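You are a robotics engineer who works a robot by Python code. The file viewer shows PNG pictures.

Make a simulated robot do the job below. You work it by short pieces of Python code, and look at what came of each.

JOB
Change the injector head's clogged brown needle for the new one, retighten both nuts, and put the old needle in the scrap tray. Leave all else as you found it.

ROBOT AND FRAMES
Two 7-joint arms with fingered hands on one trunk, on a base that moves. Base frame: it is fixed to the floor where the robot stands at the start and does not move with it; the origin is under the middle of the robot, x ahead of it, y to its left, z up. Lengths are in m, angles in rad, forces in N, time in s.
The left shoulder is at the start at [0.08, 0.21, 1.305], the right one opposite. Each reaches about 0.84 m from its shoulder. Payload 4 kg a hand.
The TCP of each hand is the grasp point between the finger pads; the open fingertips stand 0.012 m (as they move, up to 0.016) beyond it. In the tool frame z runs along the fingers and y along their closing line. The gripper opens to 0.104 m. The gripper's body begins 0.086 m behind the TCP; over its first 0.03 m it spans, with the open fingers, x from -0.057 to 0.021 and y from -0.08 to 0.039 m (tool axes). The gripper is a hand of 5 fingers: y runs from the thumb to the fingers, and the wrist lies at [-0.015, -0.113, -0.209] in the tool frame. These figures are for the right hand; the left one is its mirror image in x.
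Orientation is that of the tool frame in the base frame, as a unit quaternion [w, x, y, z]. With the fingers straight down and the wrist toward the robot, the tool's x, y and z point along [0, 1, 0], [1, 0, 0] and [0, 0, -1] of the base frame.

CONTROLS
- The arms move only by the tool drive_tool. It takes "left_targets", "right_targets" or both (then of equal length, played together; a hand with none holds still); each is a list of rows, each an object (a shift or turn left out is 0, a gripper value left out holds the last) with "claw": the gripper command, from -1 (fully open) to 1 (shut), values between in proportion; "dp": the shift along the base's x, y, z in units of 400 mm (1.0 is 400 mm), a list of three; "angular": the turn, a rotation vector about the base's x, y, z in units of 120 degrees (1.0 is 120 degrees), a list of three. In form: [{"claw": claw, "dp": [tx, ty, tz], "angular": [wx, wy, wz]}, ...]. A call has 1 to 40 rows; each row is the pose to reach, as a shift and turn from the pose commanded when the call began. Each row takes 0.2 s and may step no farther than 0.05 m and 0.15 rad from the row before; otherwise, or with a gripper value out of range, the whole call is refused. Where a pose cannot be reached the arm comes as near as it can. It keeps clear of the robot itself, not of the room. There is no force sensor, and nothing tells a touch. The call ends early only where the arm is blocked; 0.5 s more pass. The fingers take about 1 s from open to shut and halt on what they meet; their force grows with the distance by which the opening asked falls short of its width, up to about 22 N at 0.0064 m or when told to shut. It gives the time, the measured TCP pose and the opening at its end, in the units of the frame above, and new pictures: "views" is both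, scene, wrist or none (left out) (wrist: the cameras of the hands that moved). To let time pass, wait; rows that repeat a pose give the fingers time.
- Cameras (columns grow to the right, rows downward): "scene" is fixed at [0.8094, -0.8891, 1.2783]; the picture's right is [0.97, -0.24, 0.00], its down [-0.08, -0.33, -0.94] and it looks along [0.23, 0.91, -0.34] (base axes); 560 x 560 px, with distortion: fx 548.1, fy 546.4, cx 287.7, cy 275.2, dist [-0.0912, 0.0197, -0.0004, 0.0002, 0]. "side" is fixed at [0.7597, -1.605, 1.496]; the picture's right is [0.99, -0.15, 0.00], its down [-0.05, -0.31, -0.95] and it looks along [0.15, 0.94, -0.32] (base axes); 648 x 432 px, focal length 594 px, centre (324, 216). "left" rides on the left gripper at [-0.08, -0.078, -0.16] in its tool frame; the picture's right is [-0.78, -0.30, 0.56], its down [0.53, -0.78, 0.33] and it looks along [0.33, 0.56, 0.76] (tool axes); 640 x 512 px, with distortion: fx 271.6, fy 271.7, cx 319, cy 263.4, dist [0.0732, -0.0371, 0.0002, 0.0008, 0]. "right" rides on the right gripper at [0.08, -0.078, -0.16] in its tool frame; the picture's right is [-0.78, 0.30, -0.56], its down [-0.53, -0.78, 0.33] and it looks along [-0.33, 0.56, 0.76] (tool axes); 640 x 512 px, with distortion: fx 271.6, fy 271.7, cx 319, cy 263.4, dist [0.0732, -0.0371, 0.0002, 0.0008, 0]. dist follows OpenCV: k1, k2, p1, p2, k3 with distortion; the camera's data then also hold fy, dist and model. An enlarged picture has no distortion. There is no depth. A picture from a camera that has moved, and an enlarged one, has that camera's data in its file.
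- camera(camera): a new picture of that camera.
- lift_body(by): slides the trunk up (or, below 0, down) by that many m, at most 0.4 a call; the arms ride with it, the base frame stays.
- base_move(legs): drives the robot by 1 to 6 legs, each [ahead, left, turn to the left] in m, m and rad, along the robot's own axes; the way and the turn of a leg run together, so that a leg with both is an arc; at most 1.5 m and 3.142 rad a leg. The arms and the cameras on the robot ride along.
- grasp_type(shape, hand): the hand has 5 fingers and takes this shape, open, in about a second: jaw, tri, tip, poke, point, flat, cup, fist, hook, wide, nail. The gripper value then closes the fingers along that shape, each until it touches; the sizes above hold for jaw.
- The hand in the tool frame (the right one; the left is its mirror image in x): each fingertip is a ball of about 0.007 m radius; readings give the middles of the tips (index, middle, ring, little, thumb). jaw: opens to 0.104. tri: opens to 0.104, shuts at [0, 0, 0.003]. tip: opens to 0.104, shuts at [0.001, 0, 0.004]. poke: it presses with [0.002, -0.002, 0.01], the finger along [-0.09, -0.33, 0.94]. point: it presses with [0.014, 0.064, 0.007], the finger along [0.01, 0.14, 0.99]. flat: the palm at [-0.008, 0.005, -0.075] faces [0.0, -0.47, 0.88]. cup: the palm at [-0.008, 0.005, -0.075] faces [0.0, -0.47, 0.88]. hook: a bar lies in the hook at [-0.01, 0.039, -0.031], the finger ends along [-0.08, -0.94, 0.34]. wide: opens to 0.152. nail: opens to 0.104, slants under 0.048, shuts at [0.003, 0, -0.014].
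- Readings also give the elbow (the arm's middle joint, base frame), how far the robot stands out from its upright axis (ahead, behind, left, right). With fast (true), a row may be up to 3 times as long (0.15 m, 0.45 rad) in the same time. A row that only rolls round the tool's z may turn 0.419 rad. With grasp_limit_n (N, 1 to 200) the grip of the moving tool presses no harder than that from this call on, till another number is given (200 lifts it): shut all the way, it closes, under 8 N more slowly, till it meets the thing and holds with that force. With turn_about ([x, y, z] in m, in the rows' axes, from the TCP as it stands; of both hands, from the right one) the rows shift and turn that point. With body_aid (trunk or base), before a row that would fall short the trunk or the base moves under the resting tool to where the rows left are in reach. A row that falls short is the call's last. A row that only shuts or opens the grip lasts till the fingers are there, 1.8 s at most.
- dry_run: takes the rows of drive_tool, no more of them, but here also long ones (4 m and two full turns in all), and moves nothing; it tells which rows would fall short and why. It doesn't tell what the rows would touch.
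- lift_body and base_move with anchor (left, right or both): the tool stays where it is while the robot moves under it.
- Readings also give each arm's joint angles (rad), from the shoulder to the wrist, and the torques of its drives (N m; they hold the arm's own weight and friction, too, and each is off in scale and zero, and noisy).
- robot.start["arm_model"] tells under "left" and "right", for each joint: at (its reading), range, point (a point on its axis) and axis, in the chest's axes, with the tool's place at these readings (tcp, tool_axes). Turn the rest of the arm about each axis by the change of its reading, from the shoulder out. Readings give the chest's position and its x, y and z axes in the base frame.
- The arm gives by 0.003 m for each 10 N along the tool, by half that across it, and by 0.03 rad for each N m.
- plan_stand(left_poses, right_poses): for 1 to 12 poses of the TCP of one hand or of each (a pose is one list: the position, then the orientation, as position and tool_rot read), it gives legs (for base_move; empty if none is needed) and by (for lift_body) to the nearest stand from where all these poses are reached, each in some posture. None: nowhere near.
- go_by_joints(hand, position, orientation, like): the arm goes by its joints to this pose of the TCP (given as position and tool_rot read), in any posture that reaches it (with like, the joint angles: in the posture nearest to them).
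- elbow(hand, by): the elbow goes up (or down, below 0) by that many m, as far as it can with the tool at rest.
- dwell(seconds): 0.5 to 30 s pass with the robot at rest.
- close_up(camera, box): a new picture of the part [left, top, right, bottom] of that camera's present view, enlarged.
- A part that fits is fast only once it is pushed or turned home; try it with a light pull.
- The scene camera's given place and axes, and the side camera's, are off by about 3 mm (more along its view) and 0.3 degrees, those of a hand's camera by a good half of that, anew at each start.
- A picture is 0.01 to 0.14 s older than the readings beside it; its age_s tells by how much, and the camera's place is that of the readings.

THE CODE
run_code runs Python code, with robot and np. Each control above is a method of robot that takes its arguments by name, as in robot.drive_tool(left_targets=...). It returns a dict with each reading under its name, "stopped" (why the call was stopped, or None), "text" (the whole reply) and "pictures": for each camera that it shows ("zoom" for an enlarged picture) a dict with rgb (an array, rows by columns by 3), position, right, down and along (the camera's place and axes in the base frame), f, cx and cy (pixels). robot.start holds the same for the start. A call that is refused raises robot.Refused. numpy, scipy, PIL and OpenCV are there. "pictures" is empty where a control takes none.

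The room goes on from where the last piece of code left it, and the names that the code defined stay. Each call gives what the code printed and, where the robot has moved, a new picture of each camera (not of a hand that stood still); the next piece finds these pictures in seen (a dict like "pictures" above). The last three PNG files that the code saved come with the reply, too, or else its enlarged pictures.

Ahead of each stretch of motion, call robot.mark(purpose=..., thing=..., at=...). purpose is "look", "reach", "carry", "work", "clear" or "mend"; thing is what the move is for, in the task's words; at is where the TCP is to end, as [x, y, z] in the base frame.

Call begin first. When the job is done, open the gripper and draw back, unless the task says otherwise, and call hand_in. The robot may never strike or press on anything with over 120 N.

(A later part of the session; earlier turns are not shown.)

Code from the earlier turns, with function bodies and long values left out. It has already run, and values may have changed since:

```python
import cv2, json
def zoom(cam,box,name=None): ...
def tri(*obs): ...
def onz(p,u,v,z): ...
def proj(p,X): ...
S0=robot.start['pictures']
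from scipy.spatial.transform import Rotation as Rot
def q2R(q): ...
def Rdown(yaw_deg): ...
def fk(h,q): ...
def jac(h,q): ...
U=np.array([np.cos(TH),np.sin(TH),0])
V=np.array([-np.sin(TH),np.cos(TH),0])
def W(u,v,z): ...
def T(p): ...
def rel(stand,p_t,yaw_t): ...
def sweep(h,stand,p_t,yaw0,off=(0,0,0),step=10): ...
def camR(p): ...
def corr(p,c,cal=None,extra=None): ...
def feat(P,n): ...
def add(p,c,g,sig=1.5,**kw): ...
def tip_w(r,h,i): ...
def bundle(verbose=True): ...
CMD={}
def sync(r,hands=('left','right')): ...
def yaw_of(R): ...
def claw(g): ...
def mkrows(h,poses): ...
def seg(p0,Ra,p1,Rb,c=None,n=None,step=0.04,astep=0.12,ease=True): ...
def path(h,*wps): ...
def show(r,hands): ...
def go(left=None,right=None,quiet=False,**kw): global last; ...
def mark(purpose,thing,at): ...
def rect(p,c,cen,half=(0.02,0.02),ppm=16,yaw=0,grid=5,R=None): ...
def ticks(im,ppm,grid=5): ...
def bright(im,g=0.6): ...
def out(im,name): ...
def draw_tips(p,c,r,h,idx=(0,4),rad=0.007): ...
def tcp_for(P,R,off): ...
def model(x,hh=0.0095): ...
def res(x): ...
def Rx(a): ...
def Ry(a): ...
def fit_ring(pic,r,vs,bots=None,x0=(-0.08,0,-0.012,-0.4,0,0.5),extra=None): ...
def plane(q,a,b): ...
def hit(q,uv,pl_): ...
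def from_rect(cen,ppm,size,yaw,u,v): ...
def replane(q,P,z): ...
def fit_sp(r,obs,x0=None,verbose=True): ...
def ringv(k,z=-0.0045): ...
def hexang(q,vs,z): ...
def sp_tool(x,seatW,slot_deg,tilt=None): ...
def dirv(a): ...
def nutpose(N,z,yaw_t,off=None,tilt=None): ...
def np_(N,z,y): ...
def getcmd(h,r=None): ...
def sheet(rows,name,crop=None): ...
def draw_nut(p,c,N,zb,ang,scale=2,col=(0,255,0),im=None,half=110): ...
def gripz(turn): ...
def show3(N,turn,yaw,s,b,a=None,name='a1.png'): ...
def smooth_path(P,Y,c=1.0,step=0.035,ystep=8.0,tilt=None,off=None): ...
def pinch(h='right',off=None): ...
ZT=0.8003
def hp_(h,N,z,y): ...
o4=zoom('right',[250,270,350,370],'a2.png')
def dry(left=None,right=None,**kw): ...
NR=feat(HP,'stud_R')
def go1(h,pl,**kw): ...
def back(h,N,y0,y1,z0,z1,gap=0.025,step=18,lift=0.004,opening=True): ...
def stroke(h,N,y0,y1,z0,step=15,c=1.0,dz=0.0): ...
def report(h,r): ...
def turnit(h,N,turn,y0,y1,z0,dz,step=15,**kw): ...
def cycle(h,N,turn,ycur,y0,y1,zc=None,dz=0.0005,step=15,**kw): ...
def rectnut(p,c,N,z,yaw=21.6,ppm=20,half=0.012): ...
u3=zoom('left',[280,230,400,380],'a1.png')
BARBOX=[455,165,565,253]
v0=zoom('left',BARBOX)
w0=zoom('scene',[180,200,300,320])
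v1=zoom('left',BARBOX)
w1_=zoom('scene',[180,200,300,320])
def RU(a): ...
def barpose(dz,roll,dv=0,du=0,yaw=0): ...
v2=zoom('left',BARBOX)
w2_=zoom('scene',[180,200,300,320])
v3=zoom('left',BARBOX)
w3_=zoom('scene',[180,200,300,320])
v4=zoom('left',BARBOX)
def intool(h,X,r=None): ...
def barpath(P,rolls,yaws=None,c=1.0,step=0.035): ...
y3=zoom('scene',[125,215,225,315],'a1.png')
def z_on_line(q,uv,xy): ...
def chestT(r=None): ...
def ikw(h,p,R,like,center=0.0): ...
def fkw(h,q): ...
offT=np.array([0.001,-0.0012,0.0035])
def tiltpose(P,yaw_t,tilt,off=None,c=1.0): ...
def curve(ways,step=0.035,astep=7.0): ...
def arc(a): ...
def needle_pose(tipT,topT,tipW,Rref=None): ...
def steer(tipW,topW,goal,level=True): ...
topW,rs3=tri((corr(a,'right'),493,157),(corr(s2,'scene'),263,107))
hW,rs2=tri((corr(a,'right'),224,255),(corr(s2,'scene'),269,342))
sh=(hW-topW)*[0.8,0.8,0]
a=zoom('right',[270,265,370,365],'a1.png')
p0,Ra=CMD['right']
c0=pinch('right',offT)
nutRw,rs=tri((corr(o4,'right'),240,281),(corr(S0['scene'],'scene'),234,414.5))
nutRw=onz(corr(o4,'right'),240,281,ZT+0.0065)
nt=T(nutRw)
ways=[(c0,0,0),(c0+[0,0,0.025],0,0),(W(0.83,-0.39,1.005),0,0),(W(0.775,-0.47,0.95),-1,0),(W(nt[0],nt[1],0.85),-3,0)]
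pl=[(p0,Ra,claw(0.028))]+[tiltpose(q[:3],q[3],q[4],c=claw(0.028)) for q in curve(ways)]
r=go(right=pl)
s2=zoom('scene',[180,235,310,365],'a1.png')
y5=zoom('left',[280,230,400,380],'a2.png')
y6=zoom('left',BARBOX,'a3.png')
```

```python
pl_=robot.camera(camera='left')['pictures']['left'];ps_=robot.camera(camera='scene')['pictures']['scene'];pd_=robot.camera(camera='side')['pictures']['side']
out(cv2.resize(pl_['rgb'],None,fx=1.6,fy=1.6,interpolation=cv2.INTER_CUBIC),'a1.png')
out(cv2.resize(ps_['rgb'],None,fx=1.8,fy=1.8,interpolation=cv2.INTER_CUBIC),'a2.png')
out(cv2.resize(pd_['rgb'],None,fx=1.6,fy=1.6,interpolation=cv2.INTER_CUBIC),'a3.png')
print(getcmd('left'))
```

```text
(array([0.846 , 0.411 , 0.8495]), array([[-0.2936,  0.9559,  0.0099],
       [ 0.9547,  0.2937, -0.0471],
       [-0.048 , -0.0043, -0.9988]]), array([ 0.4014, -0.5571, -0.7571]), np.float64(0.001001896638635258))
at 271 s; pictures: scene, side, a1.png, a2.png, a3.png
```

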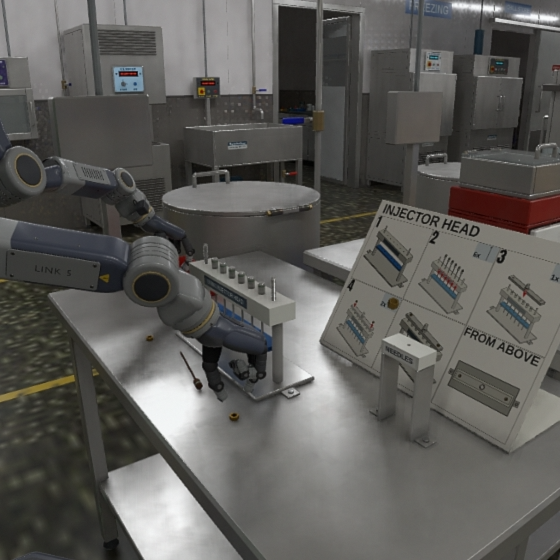

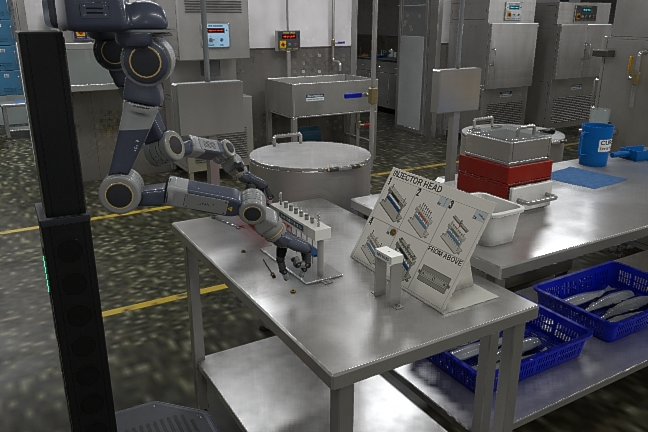

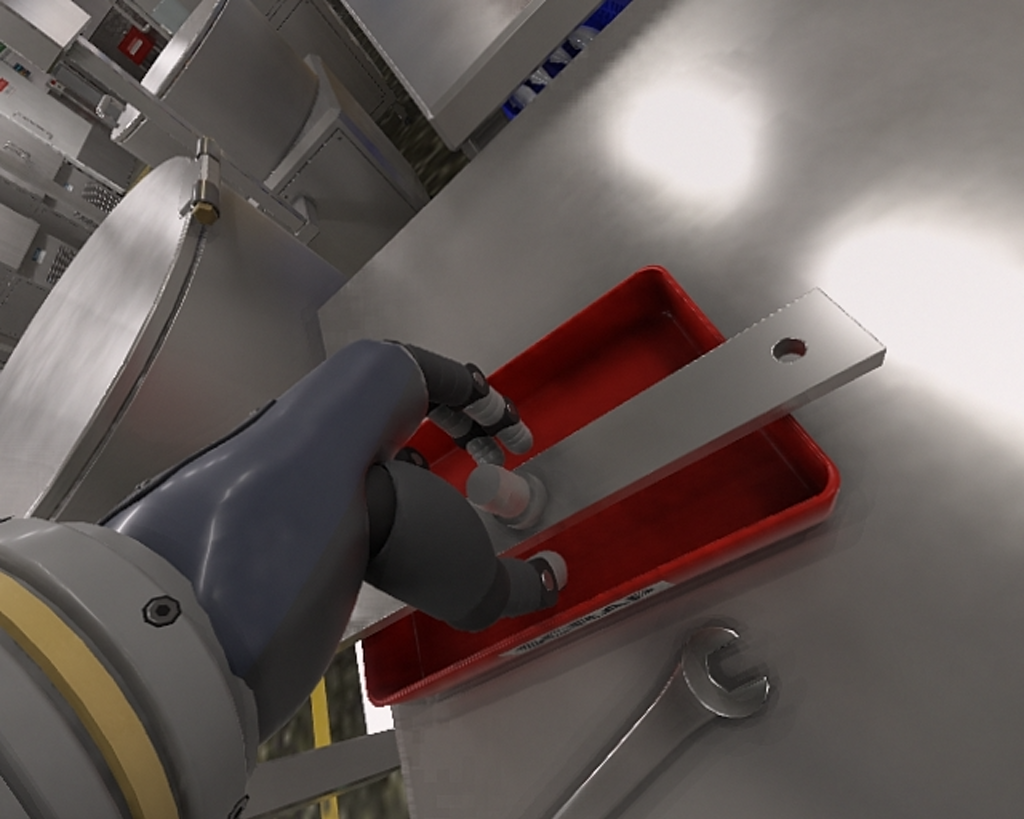

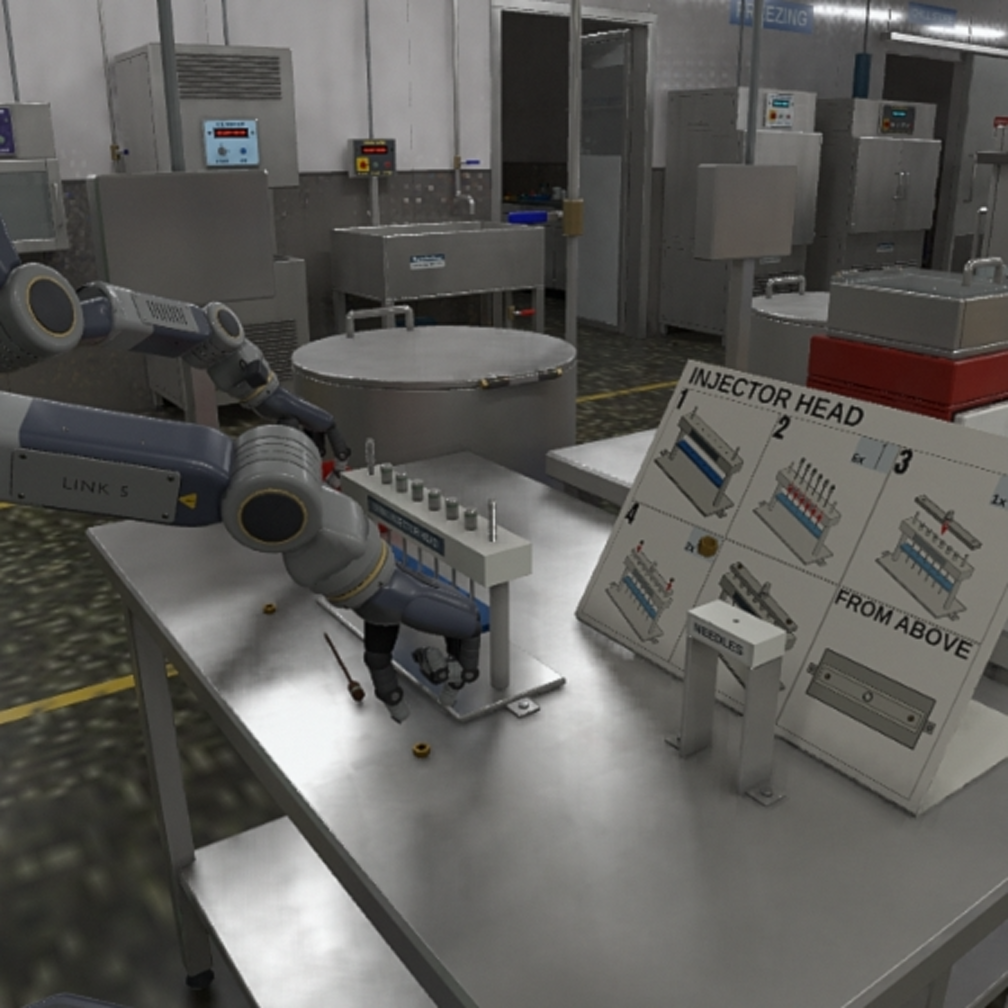

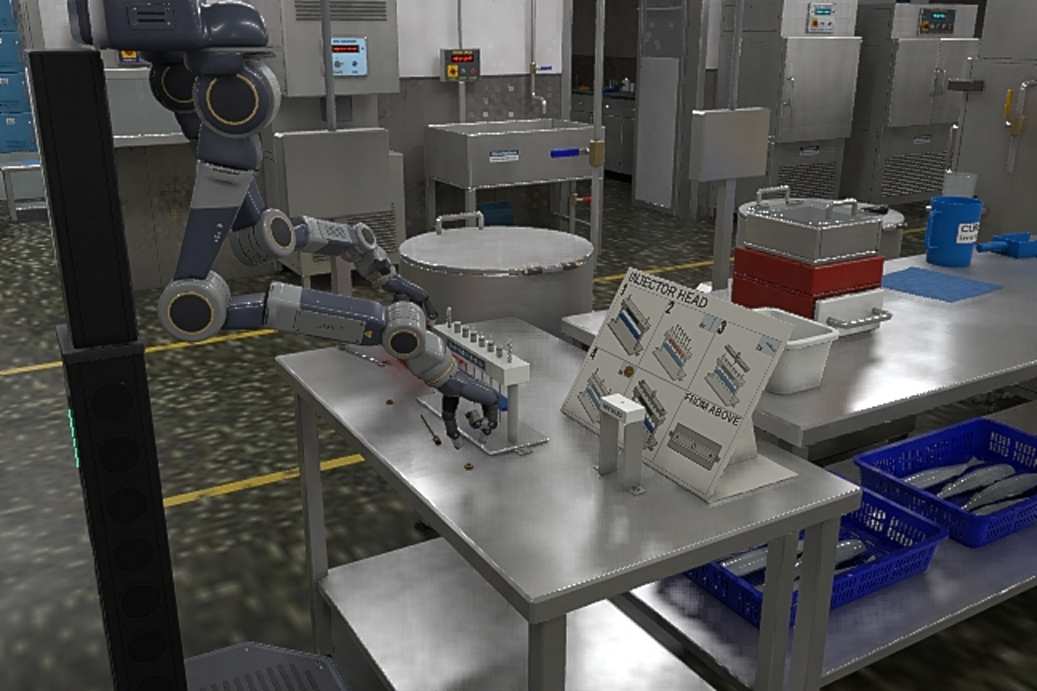

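```python
out(np.vstack([np.hstack([bright(u3['rgb'],0.8),bright(v0['rgb'],0.8)]),np.hstack([bright(y5['rgb'],0.8),bright(y6['rgb'],0.8)])]),'a1.png')
out(np.vstack([np.hstack([bright(v1['rgb'],0.8),bright(v2['rgb'],0.8)]),np.hstack([bright(v3['rgb'],0.8),bright(v4['rgb'],0.8)])]),'a2.png')
out(np.vstack([np.hstack([w0['rgb'],w1_['rgb']]),np.hstack([w2_['rgb'],w3_['rgb']])]),'a3.png')
```

```text
at 271 s; pictures: a1.png, a2.png, a3.png
```

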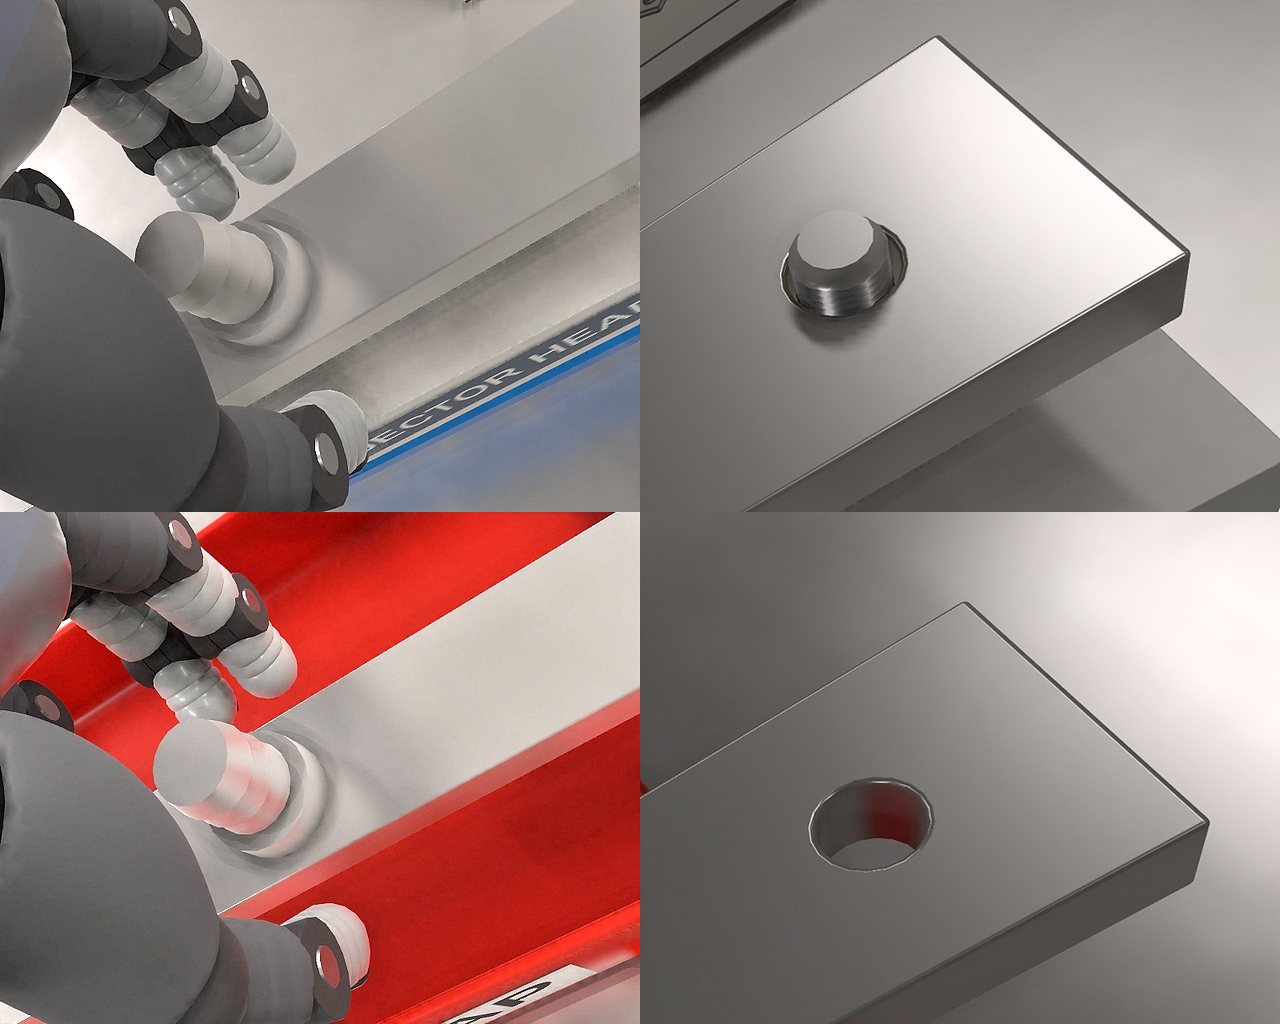

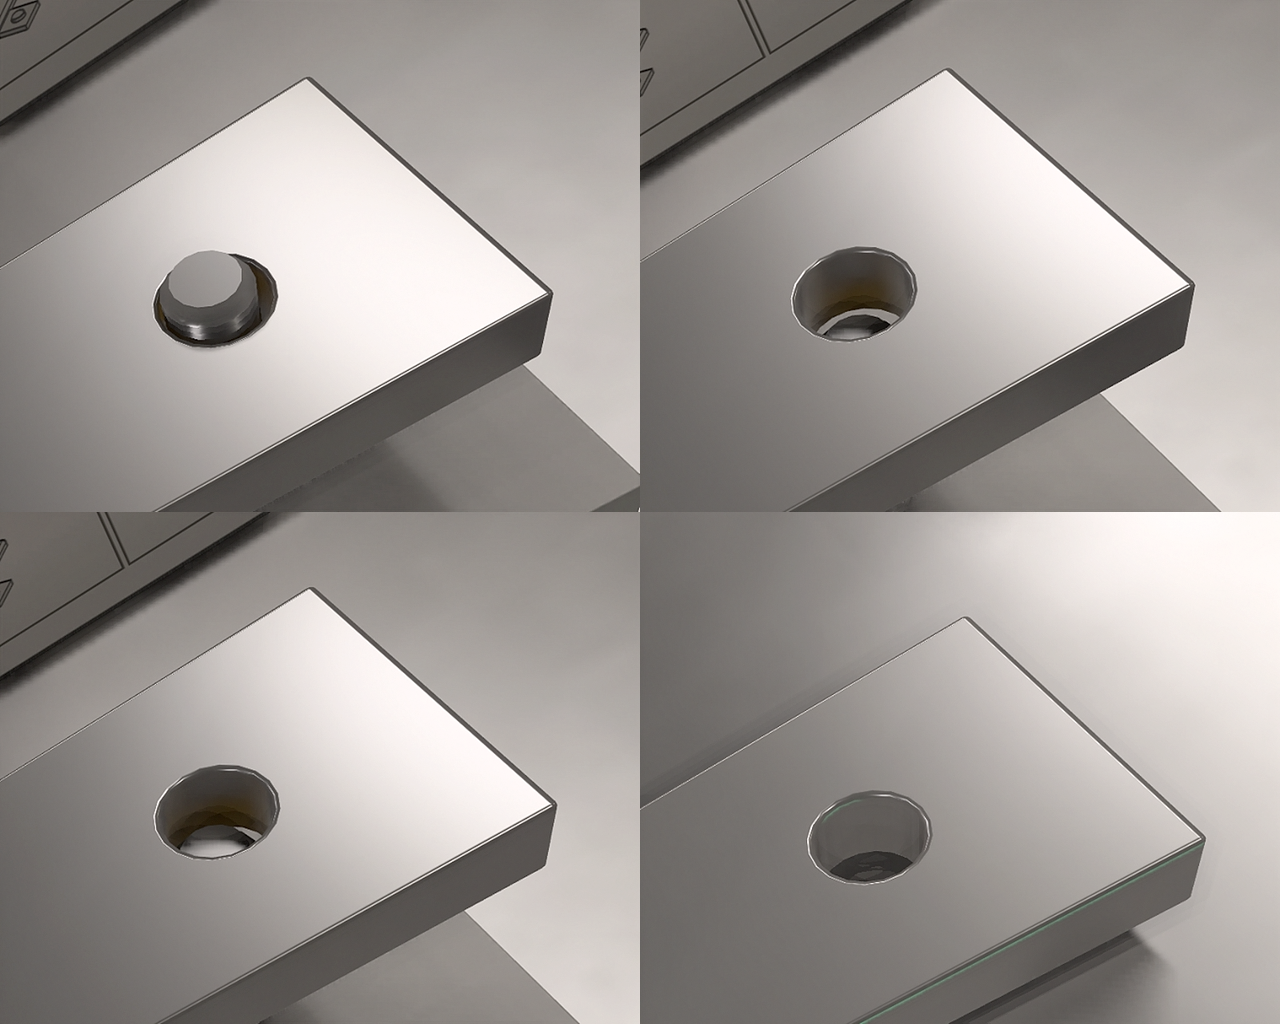

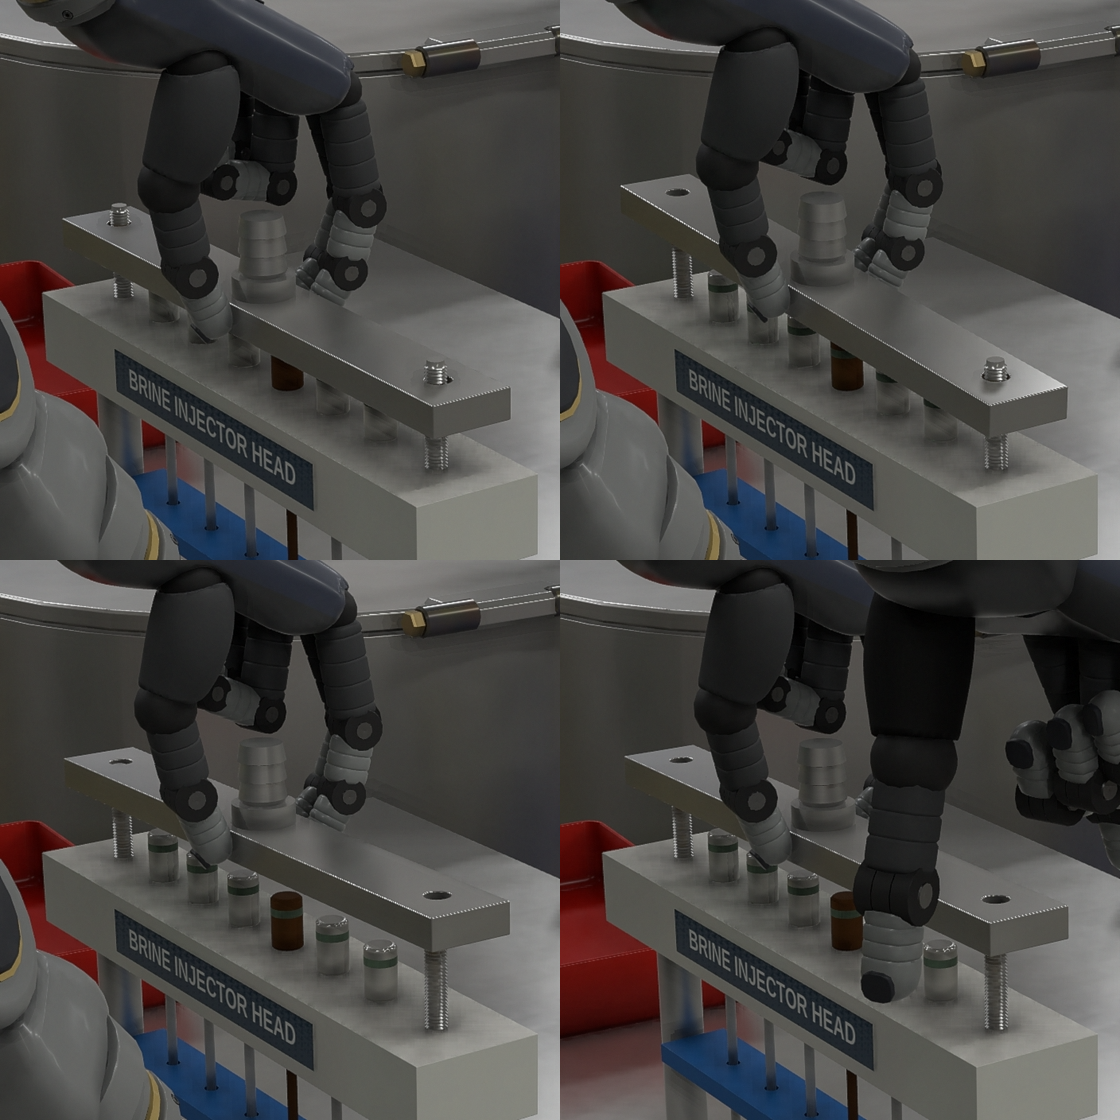

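```python
from scipy.optimize import least_squares
def ell(p,box=None,name=None): pass
q5_=corr(y5,'left');q6_=corr(y6,'left')
for zt in (0.8503,0.8513,0.8523):
    H=onz(q6_,231,312,zt);BR=onz(q6_,325,90,zt);FR=onz(q6_,569,310,zt);Bb=onz(q5_,190,249,zt+0.031)
    print(zt,'hole',T(H).round(4),'BR',T(BR).round(4),'FR',T(FR).round(4),'barb',T(Bb).round(4),'w',np.linalg.norm(BR-FR).round(4),'L',np.linalg.norm((H-Bb)[:2]).round(4),'yaw',np.degrees(np.arctan2(*(Bb-H)[1::-1]))-90)
print('ref')
qa=corr(u3,'left');qb=corr(v0,'left')
for zt in (0.9811,0.9821,0.9831):
    H=onz(qb,205,270,zt);BR=onz(qb,298,36,zt);FR=onz(qb,549,252,zt);Bb=onz(qa,170,252,zt+0.031)
    print(zt,'hole',H.round(4),'BR',T(BR).round(4),'FR',T(FR).round(4),'barb',Bb.round(4),'w',np.linalg.norm(BR-FR).round(4),'L',np.linalg.norm((H-Bb)[:2]).round(4),'yaw',np.degrees(np.arctan2(*(Bb-H)[1::-1]))-90)
print('stud top',onz(qb,193,240,0.9896),NR)
print(tri((corr(y3,'scene'),366,373),(q6_,231,312)),tri((corr(y3,'scene'),265,230),(q5_,190,249)))
print(tri((corr(w0,'scene'),435,362),(qb,193,240)),tri((corr(w0,'scene'),260,216),(qa,170,252)))
im=cv2.resize(bright(y5['rgb'],0.9)[170:400,120:380],None,fx=4,fy=4,interpolation=cv2.INTER_CUBIC);cv2.drawMarker(im,((190-120)*4+2,(249-170)*4+2),(0,255,0),cv2.MARKER_CROSS,15,1);out(im,'a1.png')
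```

```text
0.8503 hole [ 0.9283 -0.0458  0.8503] BR [ 0.9427 -0.0671  0.8503] FR [ 0.9105 -0.0645  0.8503] barb [0.938  0.0722 0.8813] w 0.0323 L 0.1184 yaw 16.832713526063486
0.8513 hole [ 0.9279 -0.0455  0.8513] BR [ 0.9422 -0.0666  0.8513] FR [ 0.9102 -0.0641  0.8513] barb [0.9374 0.0717 0.8823] w 0.0321 L 0.1176 yaw 16.88454818186588
0.8523 hole [ 0.9275 -0.0451  0.8523] BR [ 0.9417 -0.0662  0.8523] FR [ 0.9098 -0.0637  0.8523] barb [0.9367 0.0713 0.8833] w 0.0319 L 0.1168 yaw 16.93709675892309
ref
0.9811 hole [ 0.9883 -0.0915  0.9811] BR [ 0.9021 -0.4671  0.9811] FR [ 0.8704 -0.4675  0.9811] barb [0.9449 0.0146 1.0121] w 0.0317 L 0.1146 yaw 22.2440371114195
0.9821 hole [ 0.9878 -0.0915  0.9821] BR [ 0.9015 -0.4668  0.9821] FR [ 0.87   -0.4671  0.9821] barb [0.9446 0.0138 1.0131] w 0.0315 L 0.1138 yaw 22.307447423245478
0.9831 hole [ 0.9872 -0.0915  0.9831] BR [ 0.9009 -0.4664  0.9831] FR [ 0.8696 -0.4668  0.9831] barb [0.9443 0.0129 1.0141] w 0.0313 L 0.1129 yaw 22.371818411636752
stud top [ 0.987  -0.091   0.9896] [ 0.9868 -0.0922  0.9896]
(array([0.8795, 0.2979, 0.8522]), [0.0, 0.0]) (array([0.8462, 0.4109, 0.8815]), [0.0, 0.0])
(array([ 0.9872, -0.091 ,  0.9885]), [0.4, 0.4]) (array([0.9443, 0.0137, 1.0131]), [0.3, 0.3])
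at 271 s; pictures: a1.png
```

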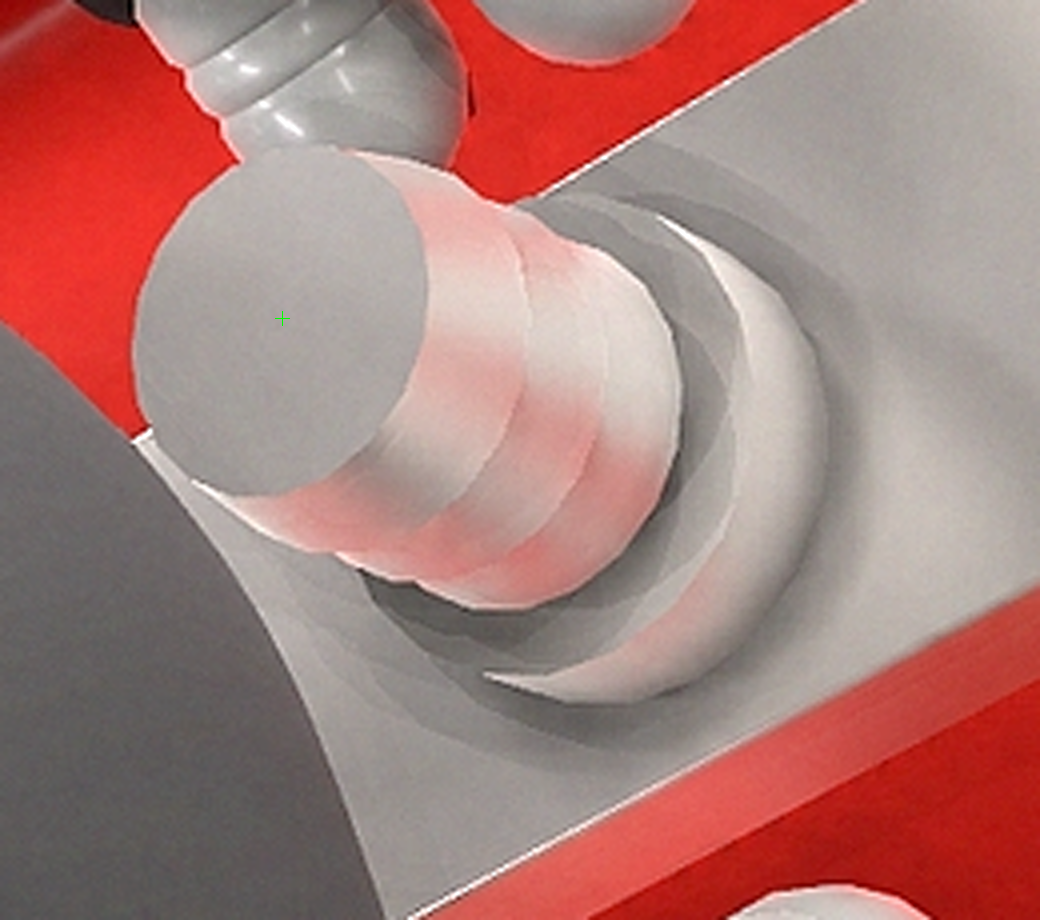

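```python
A=ticks(bright(rect(u3,'left',[0.9446,0.0138,1.0131],(0.014,0.014),20,yaw=21.6),0.9),20)
B=ticks(bright(rect(y5,'left',W(0.9367,0.0713,0.8833),(0.014,0.014),20,yaw=16.9),0.9),20)
C=ticks(bright(rect(u3,'left',[0.9446,0.0138,0.9821],(0.02,0.02),14,yaw=21.6),0.9),14)
D=ticks(bright(rect(y5,'left',W(0.9367,0.0713,0.8523),(0.02,0.02),14,yaw=16.9),0.9),14)
out(np.vstack([np.hstack([A,B]),np.hstack([C,D])]),'a1.png')
C=ticks(bright(rect(v0,'left',[0.9878,-0.0915,0.9821],(0.025,0.025),12,yaw=21.6),0.9),12)
D=ticks(bright(rect(y6,'left',W(0.9275,-0.0451,0.8523),(0.025,0.025),12,yaw=16.9),0.9),12)
out(np.hstack([C,D]),'a2.png')
```

```text
at 271 s; pictures: a1.png, a2.png
```

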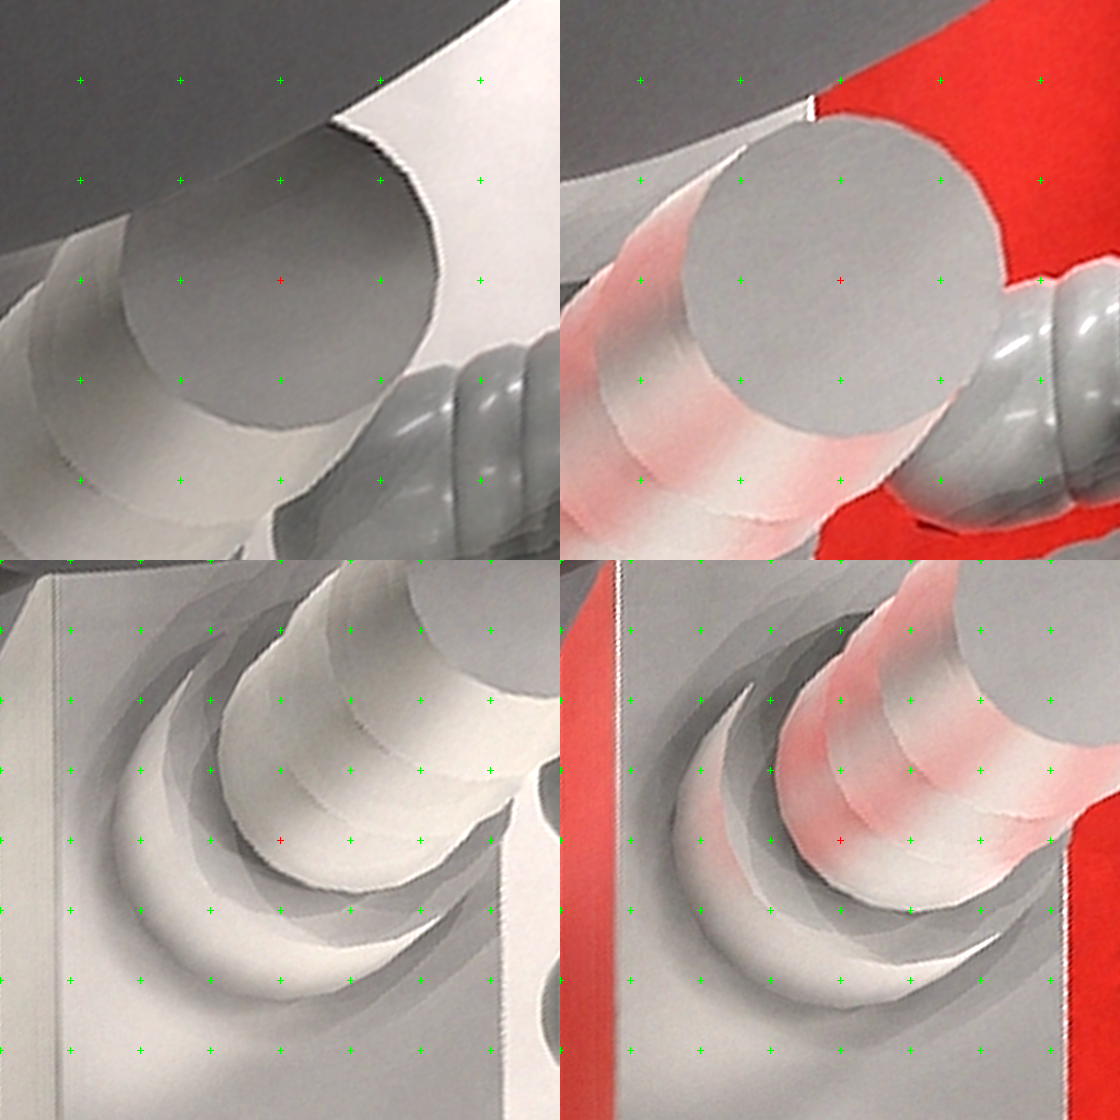

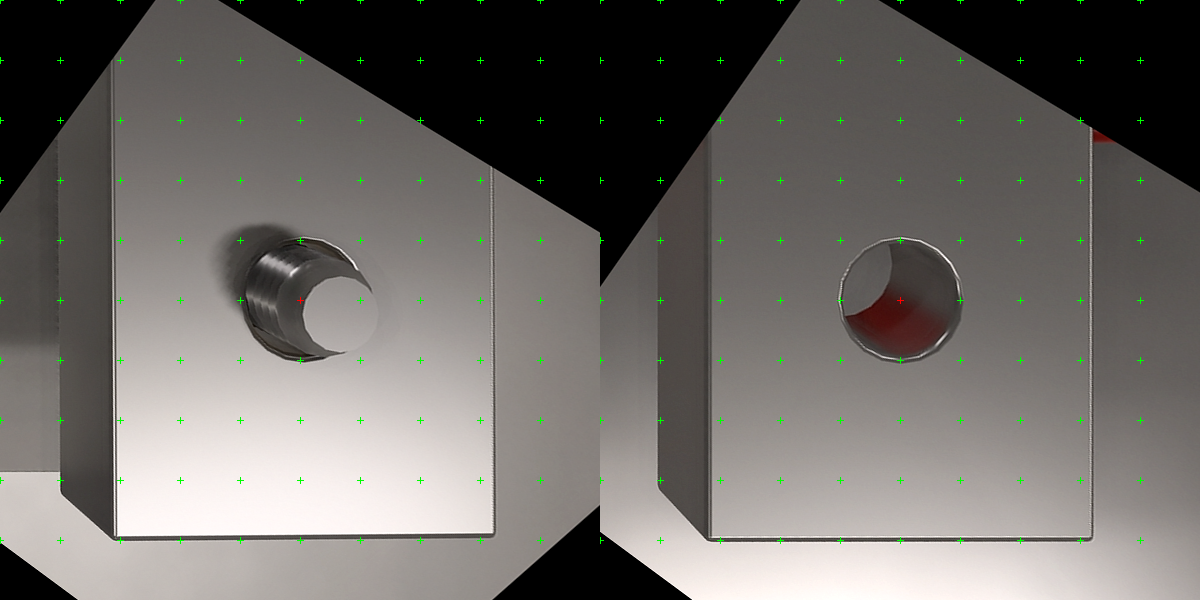

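```python
Cb=W(0.9369,0.0715,0.8403)
Rg=Rdown(16.9)
tg=W(0.9377,0.0708,0.8470)
pl=path('left',(tg,Rg,claw(0.042),dict(n=3)))
mark('reach','clamp bar',tg)
r=go(left=pl,quiet=True);report('left',r)
y5=zoom('left',[280,230,400,380]);y6=zoom('left',BARBOX)
print(intool('left',Cb+[0,0,0.002]),T(np.array(r['left_position'])))
B=ticks(bright(rect(y5,'left',Cb+[0,0,0.043],(0.014,0.014),20,yaw=16.9),0.9),20)
D=ticks(bright(rect(y5,'left',Cb+[0,0,0.012],(0.02,0.02),14,yaw=16.9),0.9),14)
out(np.hstack([B,D]),'a1.png');out(draw_tips(y5,'left',r,'left',(0,1,4)),'a2.png')
```

```text
err [-0.6  1.4  0.2] yaw -4.6 gap 0.0415 tips [array([0.8754, 0.4106, 0.8425]), array([0.8183, 0.4021, 0.8441])] q 1.009 [-0.798, -0.899] tq7 0.02 chest 1.4048
[-0.0009 -0.0007  0.0049] [0.9376 0.0723 0.8472]
at 272 s; pictures: scene, left, side, a1.png, a2.png
```

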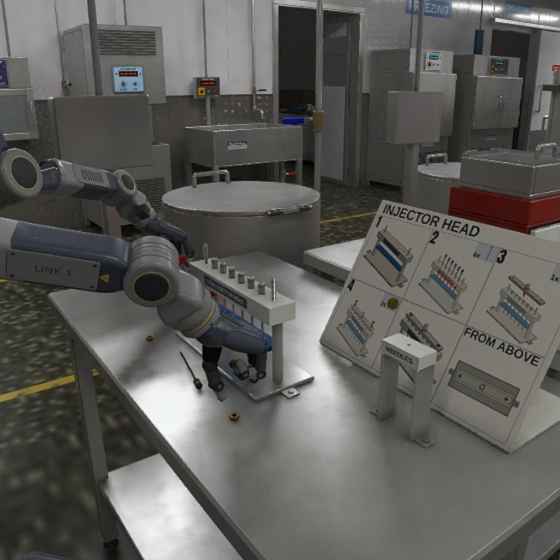

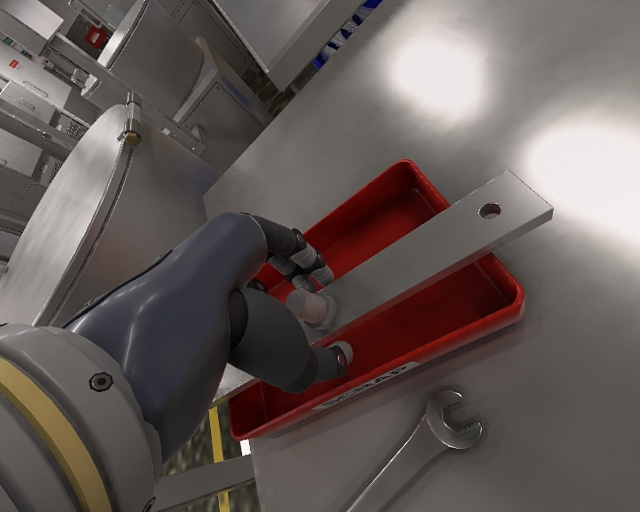

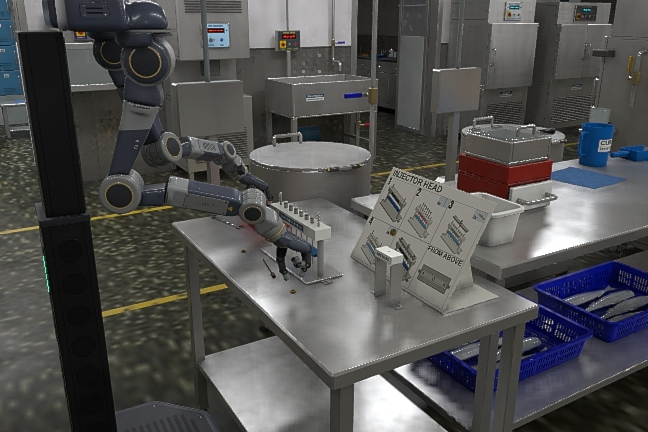

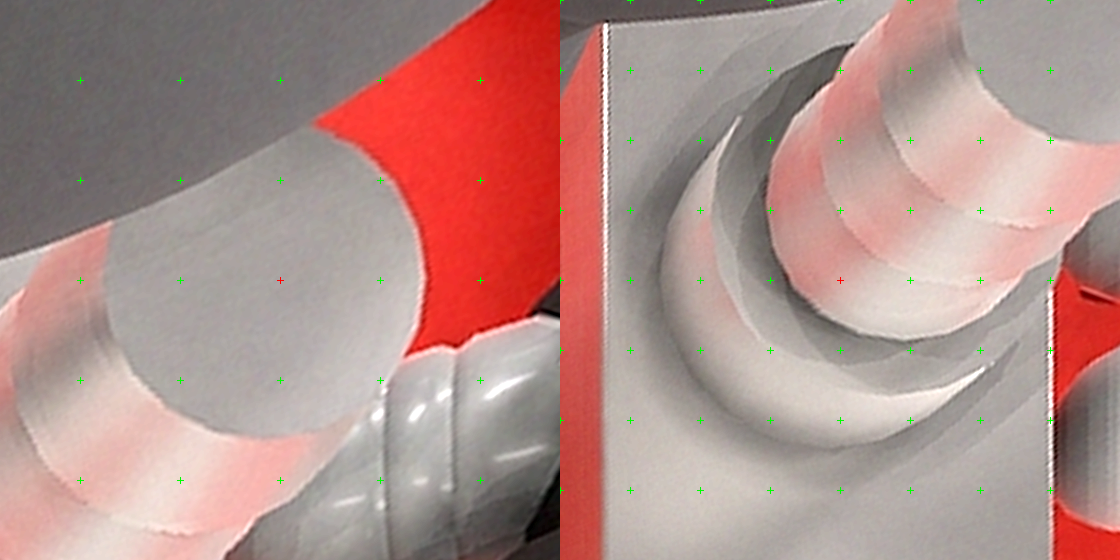

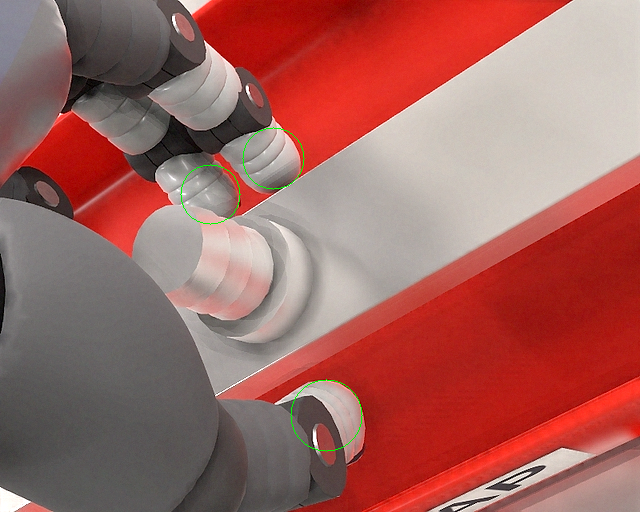

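```python
tg=CMD['left'][0]-0.0011*V-0.0005*U+[0,0,-0.0005]
mark('reach','clamp bar',tg)
r=go(left=[(tg,Rg,claw(0.042)),(tg,Rg,claw(0.037)),(tg,Rg,1.0)],quiet=True,grasp_limit_n=200);report('left',r)
y5=zoom('left',[280,230,400,380]);y6=zoom('left',BARBOX);rg=r
print(intool('left',Cb+[0,0,0.002]),T(np.array(r['left_position'])),r['left_fingertips'])
B=ticks(bright(rect(y5,'left',Cb+[0,0,0.043],(0.014,0.014),20,yaw=16.9),0.9),20)
D=ticks(bright(rect(y5,'left',Cb+[0,0,0.012],(0.02,0.02),14,yaw=16.9),0.9),14)
E=ticks(bright(rect(y6,'left',W(0.9275,-0.0451,0.8523),(0.02333,0.02334),12,yaw=16.9),0.9),12)
out(np.hstack([B,D,cv2.resize(E,(560,560))]),'a1.png');out(np.hstack([draw_tips(y5,'left',r,'left',(0,1,4)),y6['rgb']]),'a2.png')
```

```text
err [-0.1  1.8 -0.8] yaw -4.6 gap 0.0265 tips [array([0.8663, 0.407 , 0.8428]), array([0.825 , 0.4041, 0.8423])] q 1.007 [-0.792, -0.892] tq7 0.08 chest 1.4048
[ 0.     -0.0008  0.0034] [0.9377 0.0714 0.8457] [[-0.0088, 0.0182, 0.0029], [0.0087, 0.0187, 0.0034], [0.025, -0.006, -0.0637], [0.0357, -0.0073, -0.0691], [0.0005, -0.0221, 0.0034]]
at 275 s; pictures: scene, left, side, a1.png, a2.png
```

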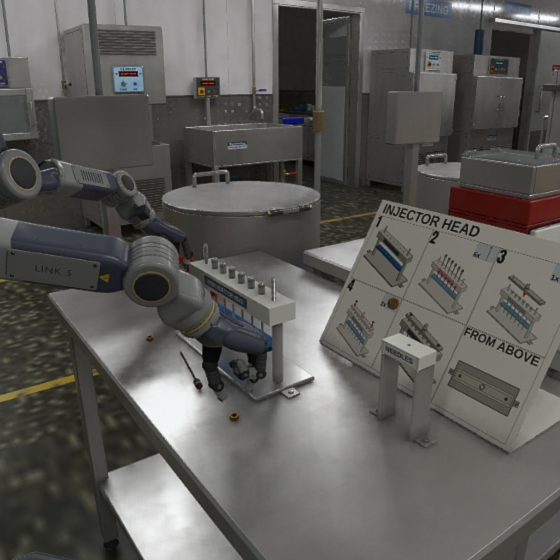

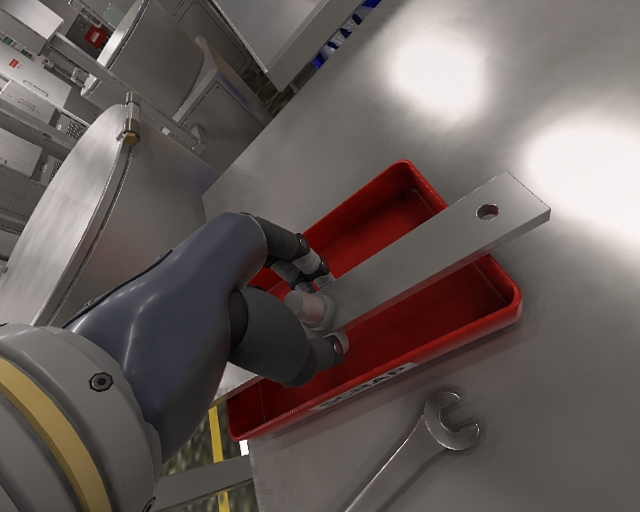

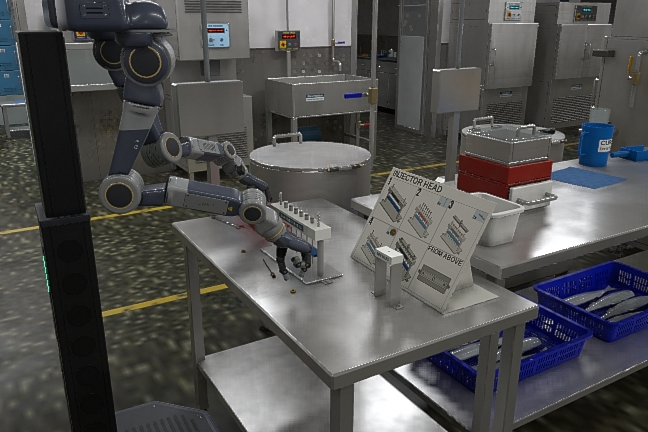

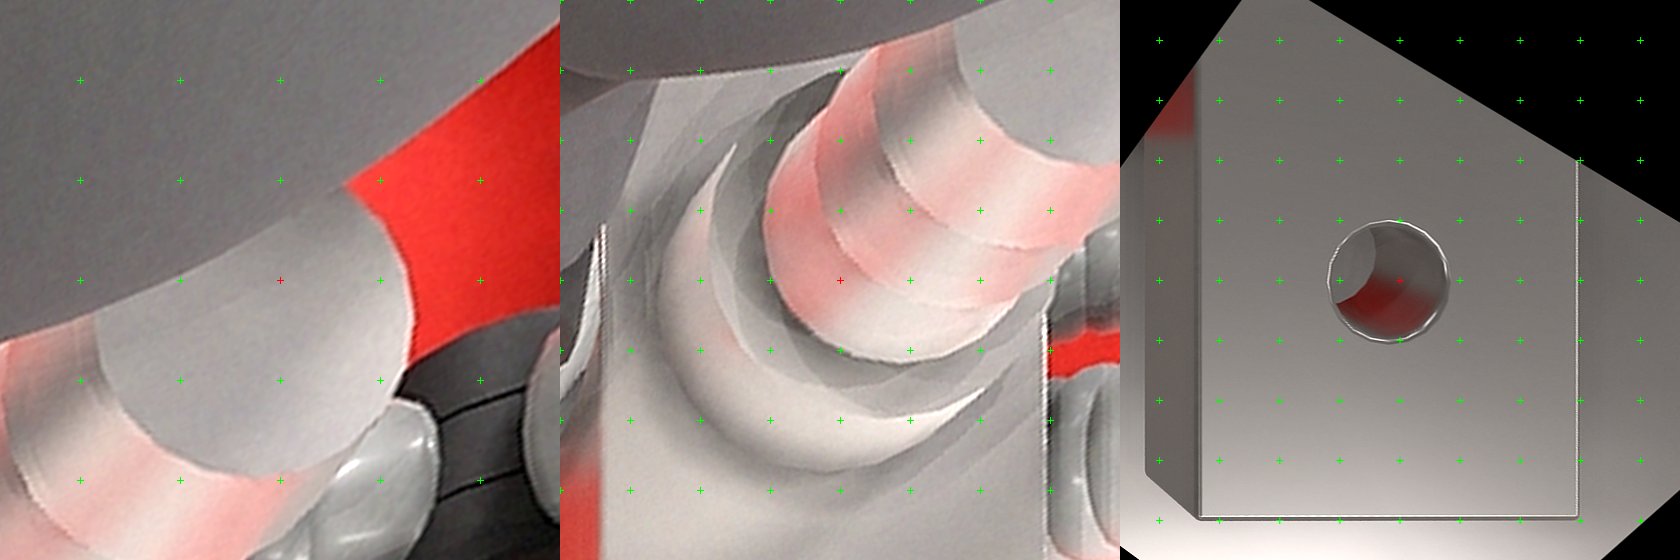

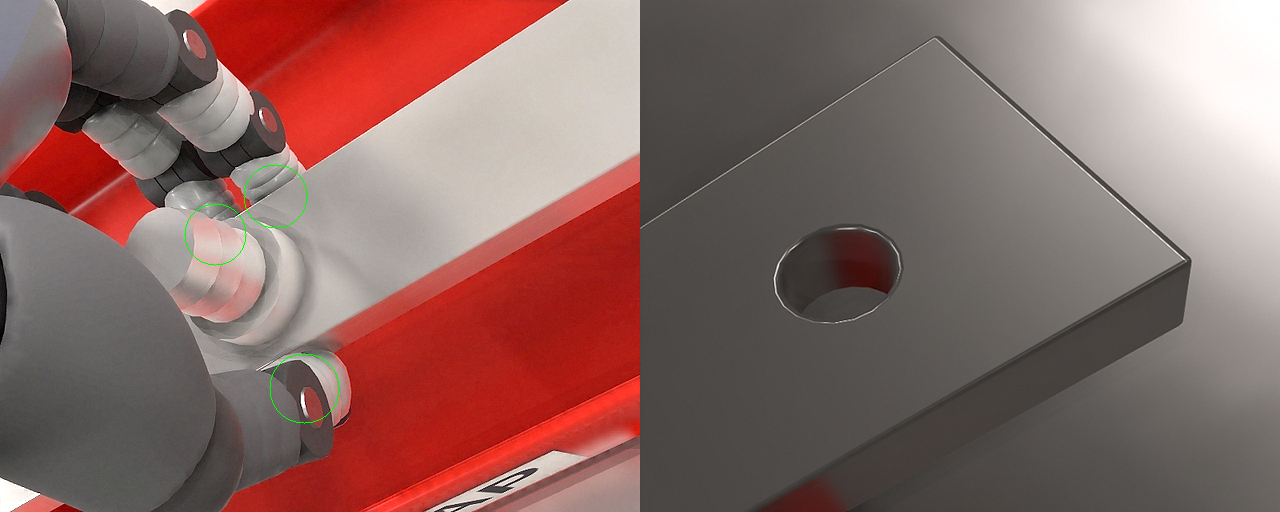

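```python
rr=robot.camera(camera='left');pc=rr['pictures']['left']
print({k:rr[k] for k in ('time','left_position','left_tool_rot')} if 'left_position' in rr else rr.keys())
def mount(r,p,h):
    R=q2R(r[h+'_tool_rot']);P=np.array(r[h+'_position'])
    return R.T@(np.array(p['position'])-P),R.T@camR(p)
for h in('left','right'):
    print(h,mount(robot.start,robot.start['pictures'][h],h))
print(mount(rg,y5,'left'),mount(rg,y6,'left'),mount(rg,pc,'left'))
print(y5['position'],y6['position'],pc['position'])
```

```text
dict_keys(['stopped', 'text', 'taken', 'pictures'])
left (array([-0.0791, -0.0779, -0.1586]), array([[-0.777 ,  0.5344,  0.3326],
       [-0.2959, -0.7765,  0.5563],
       [ 0.5556,  0.3338,  0.7615]]))
right (array([ 0.0787, -0.0779, -0.1605]), array([[-0.777 , -0.532 , -0.3365],
       [ 0.2931, -0.7789,  0.5545],
       [-0.557 ,  0.3322,  0.7611]]))
(array([-0.0813, -0.0785, -0.1591]), array([[-0.7768,  0.534 ,  0.3337],
       [-0.2947, -0.7766,  0.5568],
       [ 0.5565,  0.3341,  0.7607]])) (array([-0.0813, -0.0785, -0.1591]), array([[-0.7768,  0.534 ,  0.3337],
       [-0.2947, -0.7766,  0.5568],
       [ 0.5565,  0.3341,  0.7607]])) (array([-0.0813, -0.0785, -0.1591]), array([[-0.7768,  0.534 ,  0.3337],
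       [-0.2947, -0.7766,  0.5568],
       [ 0.5565,  0.3341,  0.7607]]))
[0.7948 0.3092 1.0046] [0.7948 0.3092 1.0046] [0.7948 0.3092 1.0046]
at 275 s; pictures: none, as the robot has not moved
```

```python
def orth(M):
    u,s,vt=np.linalg.svd(M);return u@vt
RL=orth((np.array([[-0.777,0.5344,0.3326],[-0.2959,-0.7765,0.5563],[0.5556,0.3338,0.7615]])+np.array([[-0.7768,0.534,0.3337],[-0.2947,-0.7766,0.5568],[0.5565,0.3341,0.7607]])+np.array([[-0.777,0.532,0.3365],[-0.2931,-0.7789,0.5545],[0.557,0.3322,0.7611]]))/3)
RRm=np.diag([-1,1,1])@RL@np.diag([-1,1,1])
MOUNT={'left':(np.array([-0.08,-0.078,-0.16]),RL),'right':(np.array([0.08,-0.078,-0.16]),RRm)}
def toolcam(p,h):
    q=dict(p);q['position']=MOUNT[h][0];q['right'],q['down'],q['along']=MOUNT[h][1].T
    return corr(q,h)
def worldcam(p,h,r):
    q=toolcam(p,h);R=q2R(r[h+'_tool_rot']);q['position']=np.array(r[h+'_position'])+R@q['position']
    for k in('right','down','along'): q[k]=R@q[k]
    return q
# bar frame: x along V (to the left), y along U, z down, origin = top face centre  (same as tool axes)
def fitbar(q6,H,BR,FR,q5=None,Bb=None,back=None,front=None,x0=None,Lh=0.115):
    M=[(q6,H,[-Lh,0,0]),(q6,BR,[-Lh-0.020,0.016,0.0003]),(q6,FR,[-Lh-0.020,-0.016,0.0003])]
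    if Bb is not None: M.append((q5,Bb,[0,0,-0.031]))
    def f(x):
        R=Rot.from_rotvec(x[3:]).as_matrix()
        res=[(proj(q,x[:3]+R@np.array(m))-np.array(px))*1000/q['f'] for q,px,m in M]
        for lst,yy in((back,0.016),(front,-0.016)):
            for q,px in (lst or []):
                a=proj(q,x[:3]+R@np.array([-0.13,yy,0.0003]));b=proj(q,x[:3]+R@np.array([0.0,yy,0.0003]));d=(b-a)/np.linalg.norm(b-a)
                res.append([(d[0]*(px[1]-a[1])-d[1]*(px[0]-a[0]))*1000/q['f']])
        return np.concatenate(res)
    s=least_squares(f,np.zeros(6) if x0 is None else x0,x_scale=[1e-3]*3+[1e-2]*3)
    return s.x[:3],Rot.from_rotvec(s.x[3:]).as_matrix(),np.degrees(s.x[3:]),s.fun
def drawbar(p,q,P,R,Lh=0.115,g=0.9):
    im=np.ascontiguousarray(bright(p['rgb'],g));e=Lh+0.02
    pts=[[x,y,0.0003] for x in np.arange(-e,e+1e-6,0.005) for y in(-0.016,0.016)]+[[s*e,y,0.0003] for s in(-1,1) for y in np.arange(-0.016,0.0161,0.004)]
    pts+=[[x,-0.016,0.0117] for x in np.arange(-e,e+1e-6,0.005)]
    for c,rad,z in((-Lh,0.005,0),(Lh,0.005,0),(0,0.008,-0.031),(0,0.012,0)):
        pts+=[[c+rad*np.cos(t),rad*np.sin(t),z] for t in np.radians(np.arange(0,360,20))]
    for m in pts:
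        u=proj(q,P+R@np.array(m))
        if abs(u).max()<3000: cv2.circle(im,(int(round(u[0])),int(round(u[1]))),1,(0,255,0),-1)
    return im
t5=toolcam(y5,'left');t6=toolcam(y6,'left')
Pb,Rbar,ang,res=fitbar(t6,(198.5,274),(297,35.5),(551,260),t5,(161,250),back=[(t5,(568,0)),(t5,(310,169)),(t6,(0,228))],front=[(t5,(639,157)),(t5,(335,328)),(t6,(110,510))])
print(Pb,ang,res.round(1))
out(cv2.resize(np.hstack([drawbar(y5,t5,Pb,Rbar),drawbar(y6,t6,Pb,Rbar)]),None,fx=1.5,fy=1.5,interpolation=cv2.INTER_CUBIC),'a1.png')
```

```text
[-0.001  -0.002  -0.0076] [-0.2165  0.5337 -0.4414] [-0.4 -0.6 -1.  -0.1  0.9  0.3  0.2 -0.   1.2 -0.3 -0.5 -2.8  0.4  2.4]
at 275 s; pictures: a1.png
```

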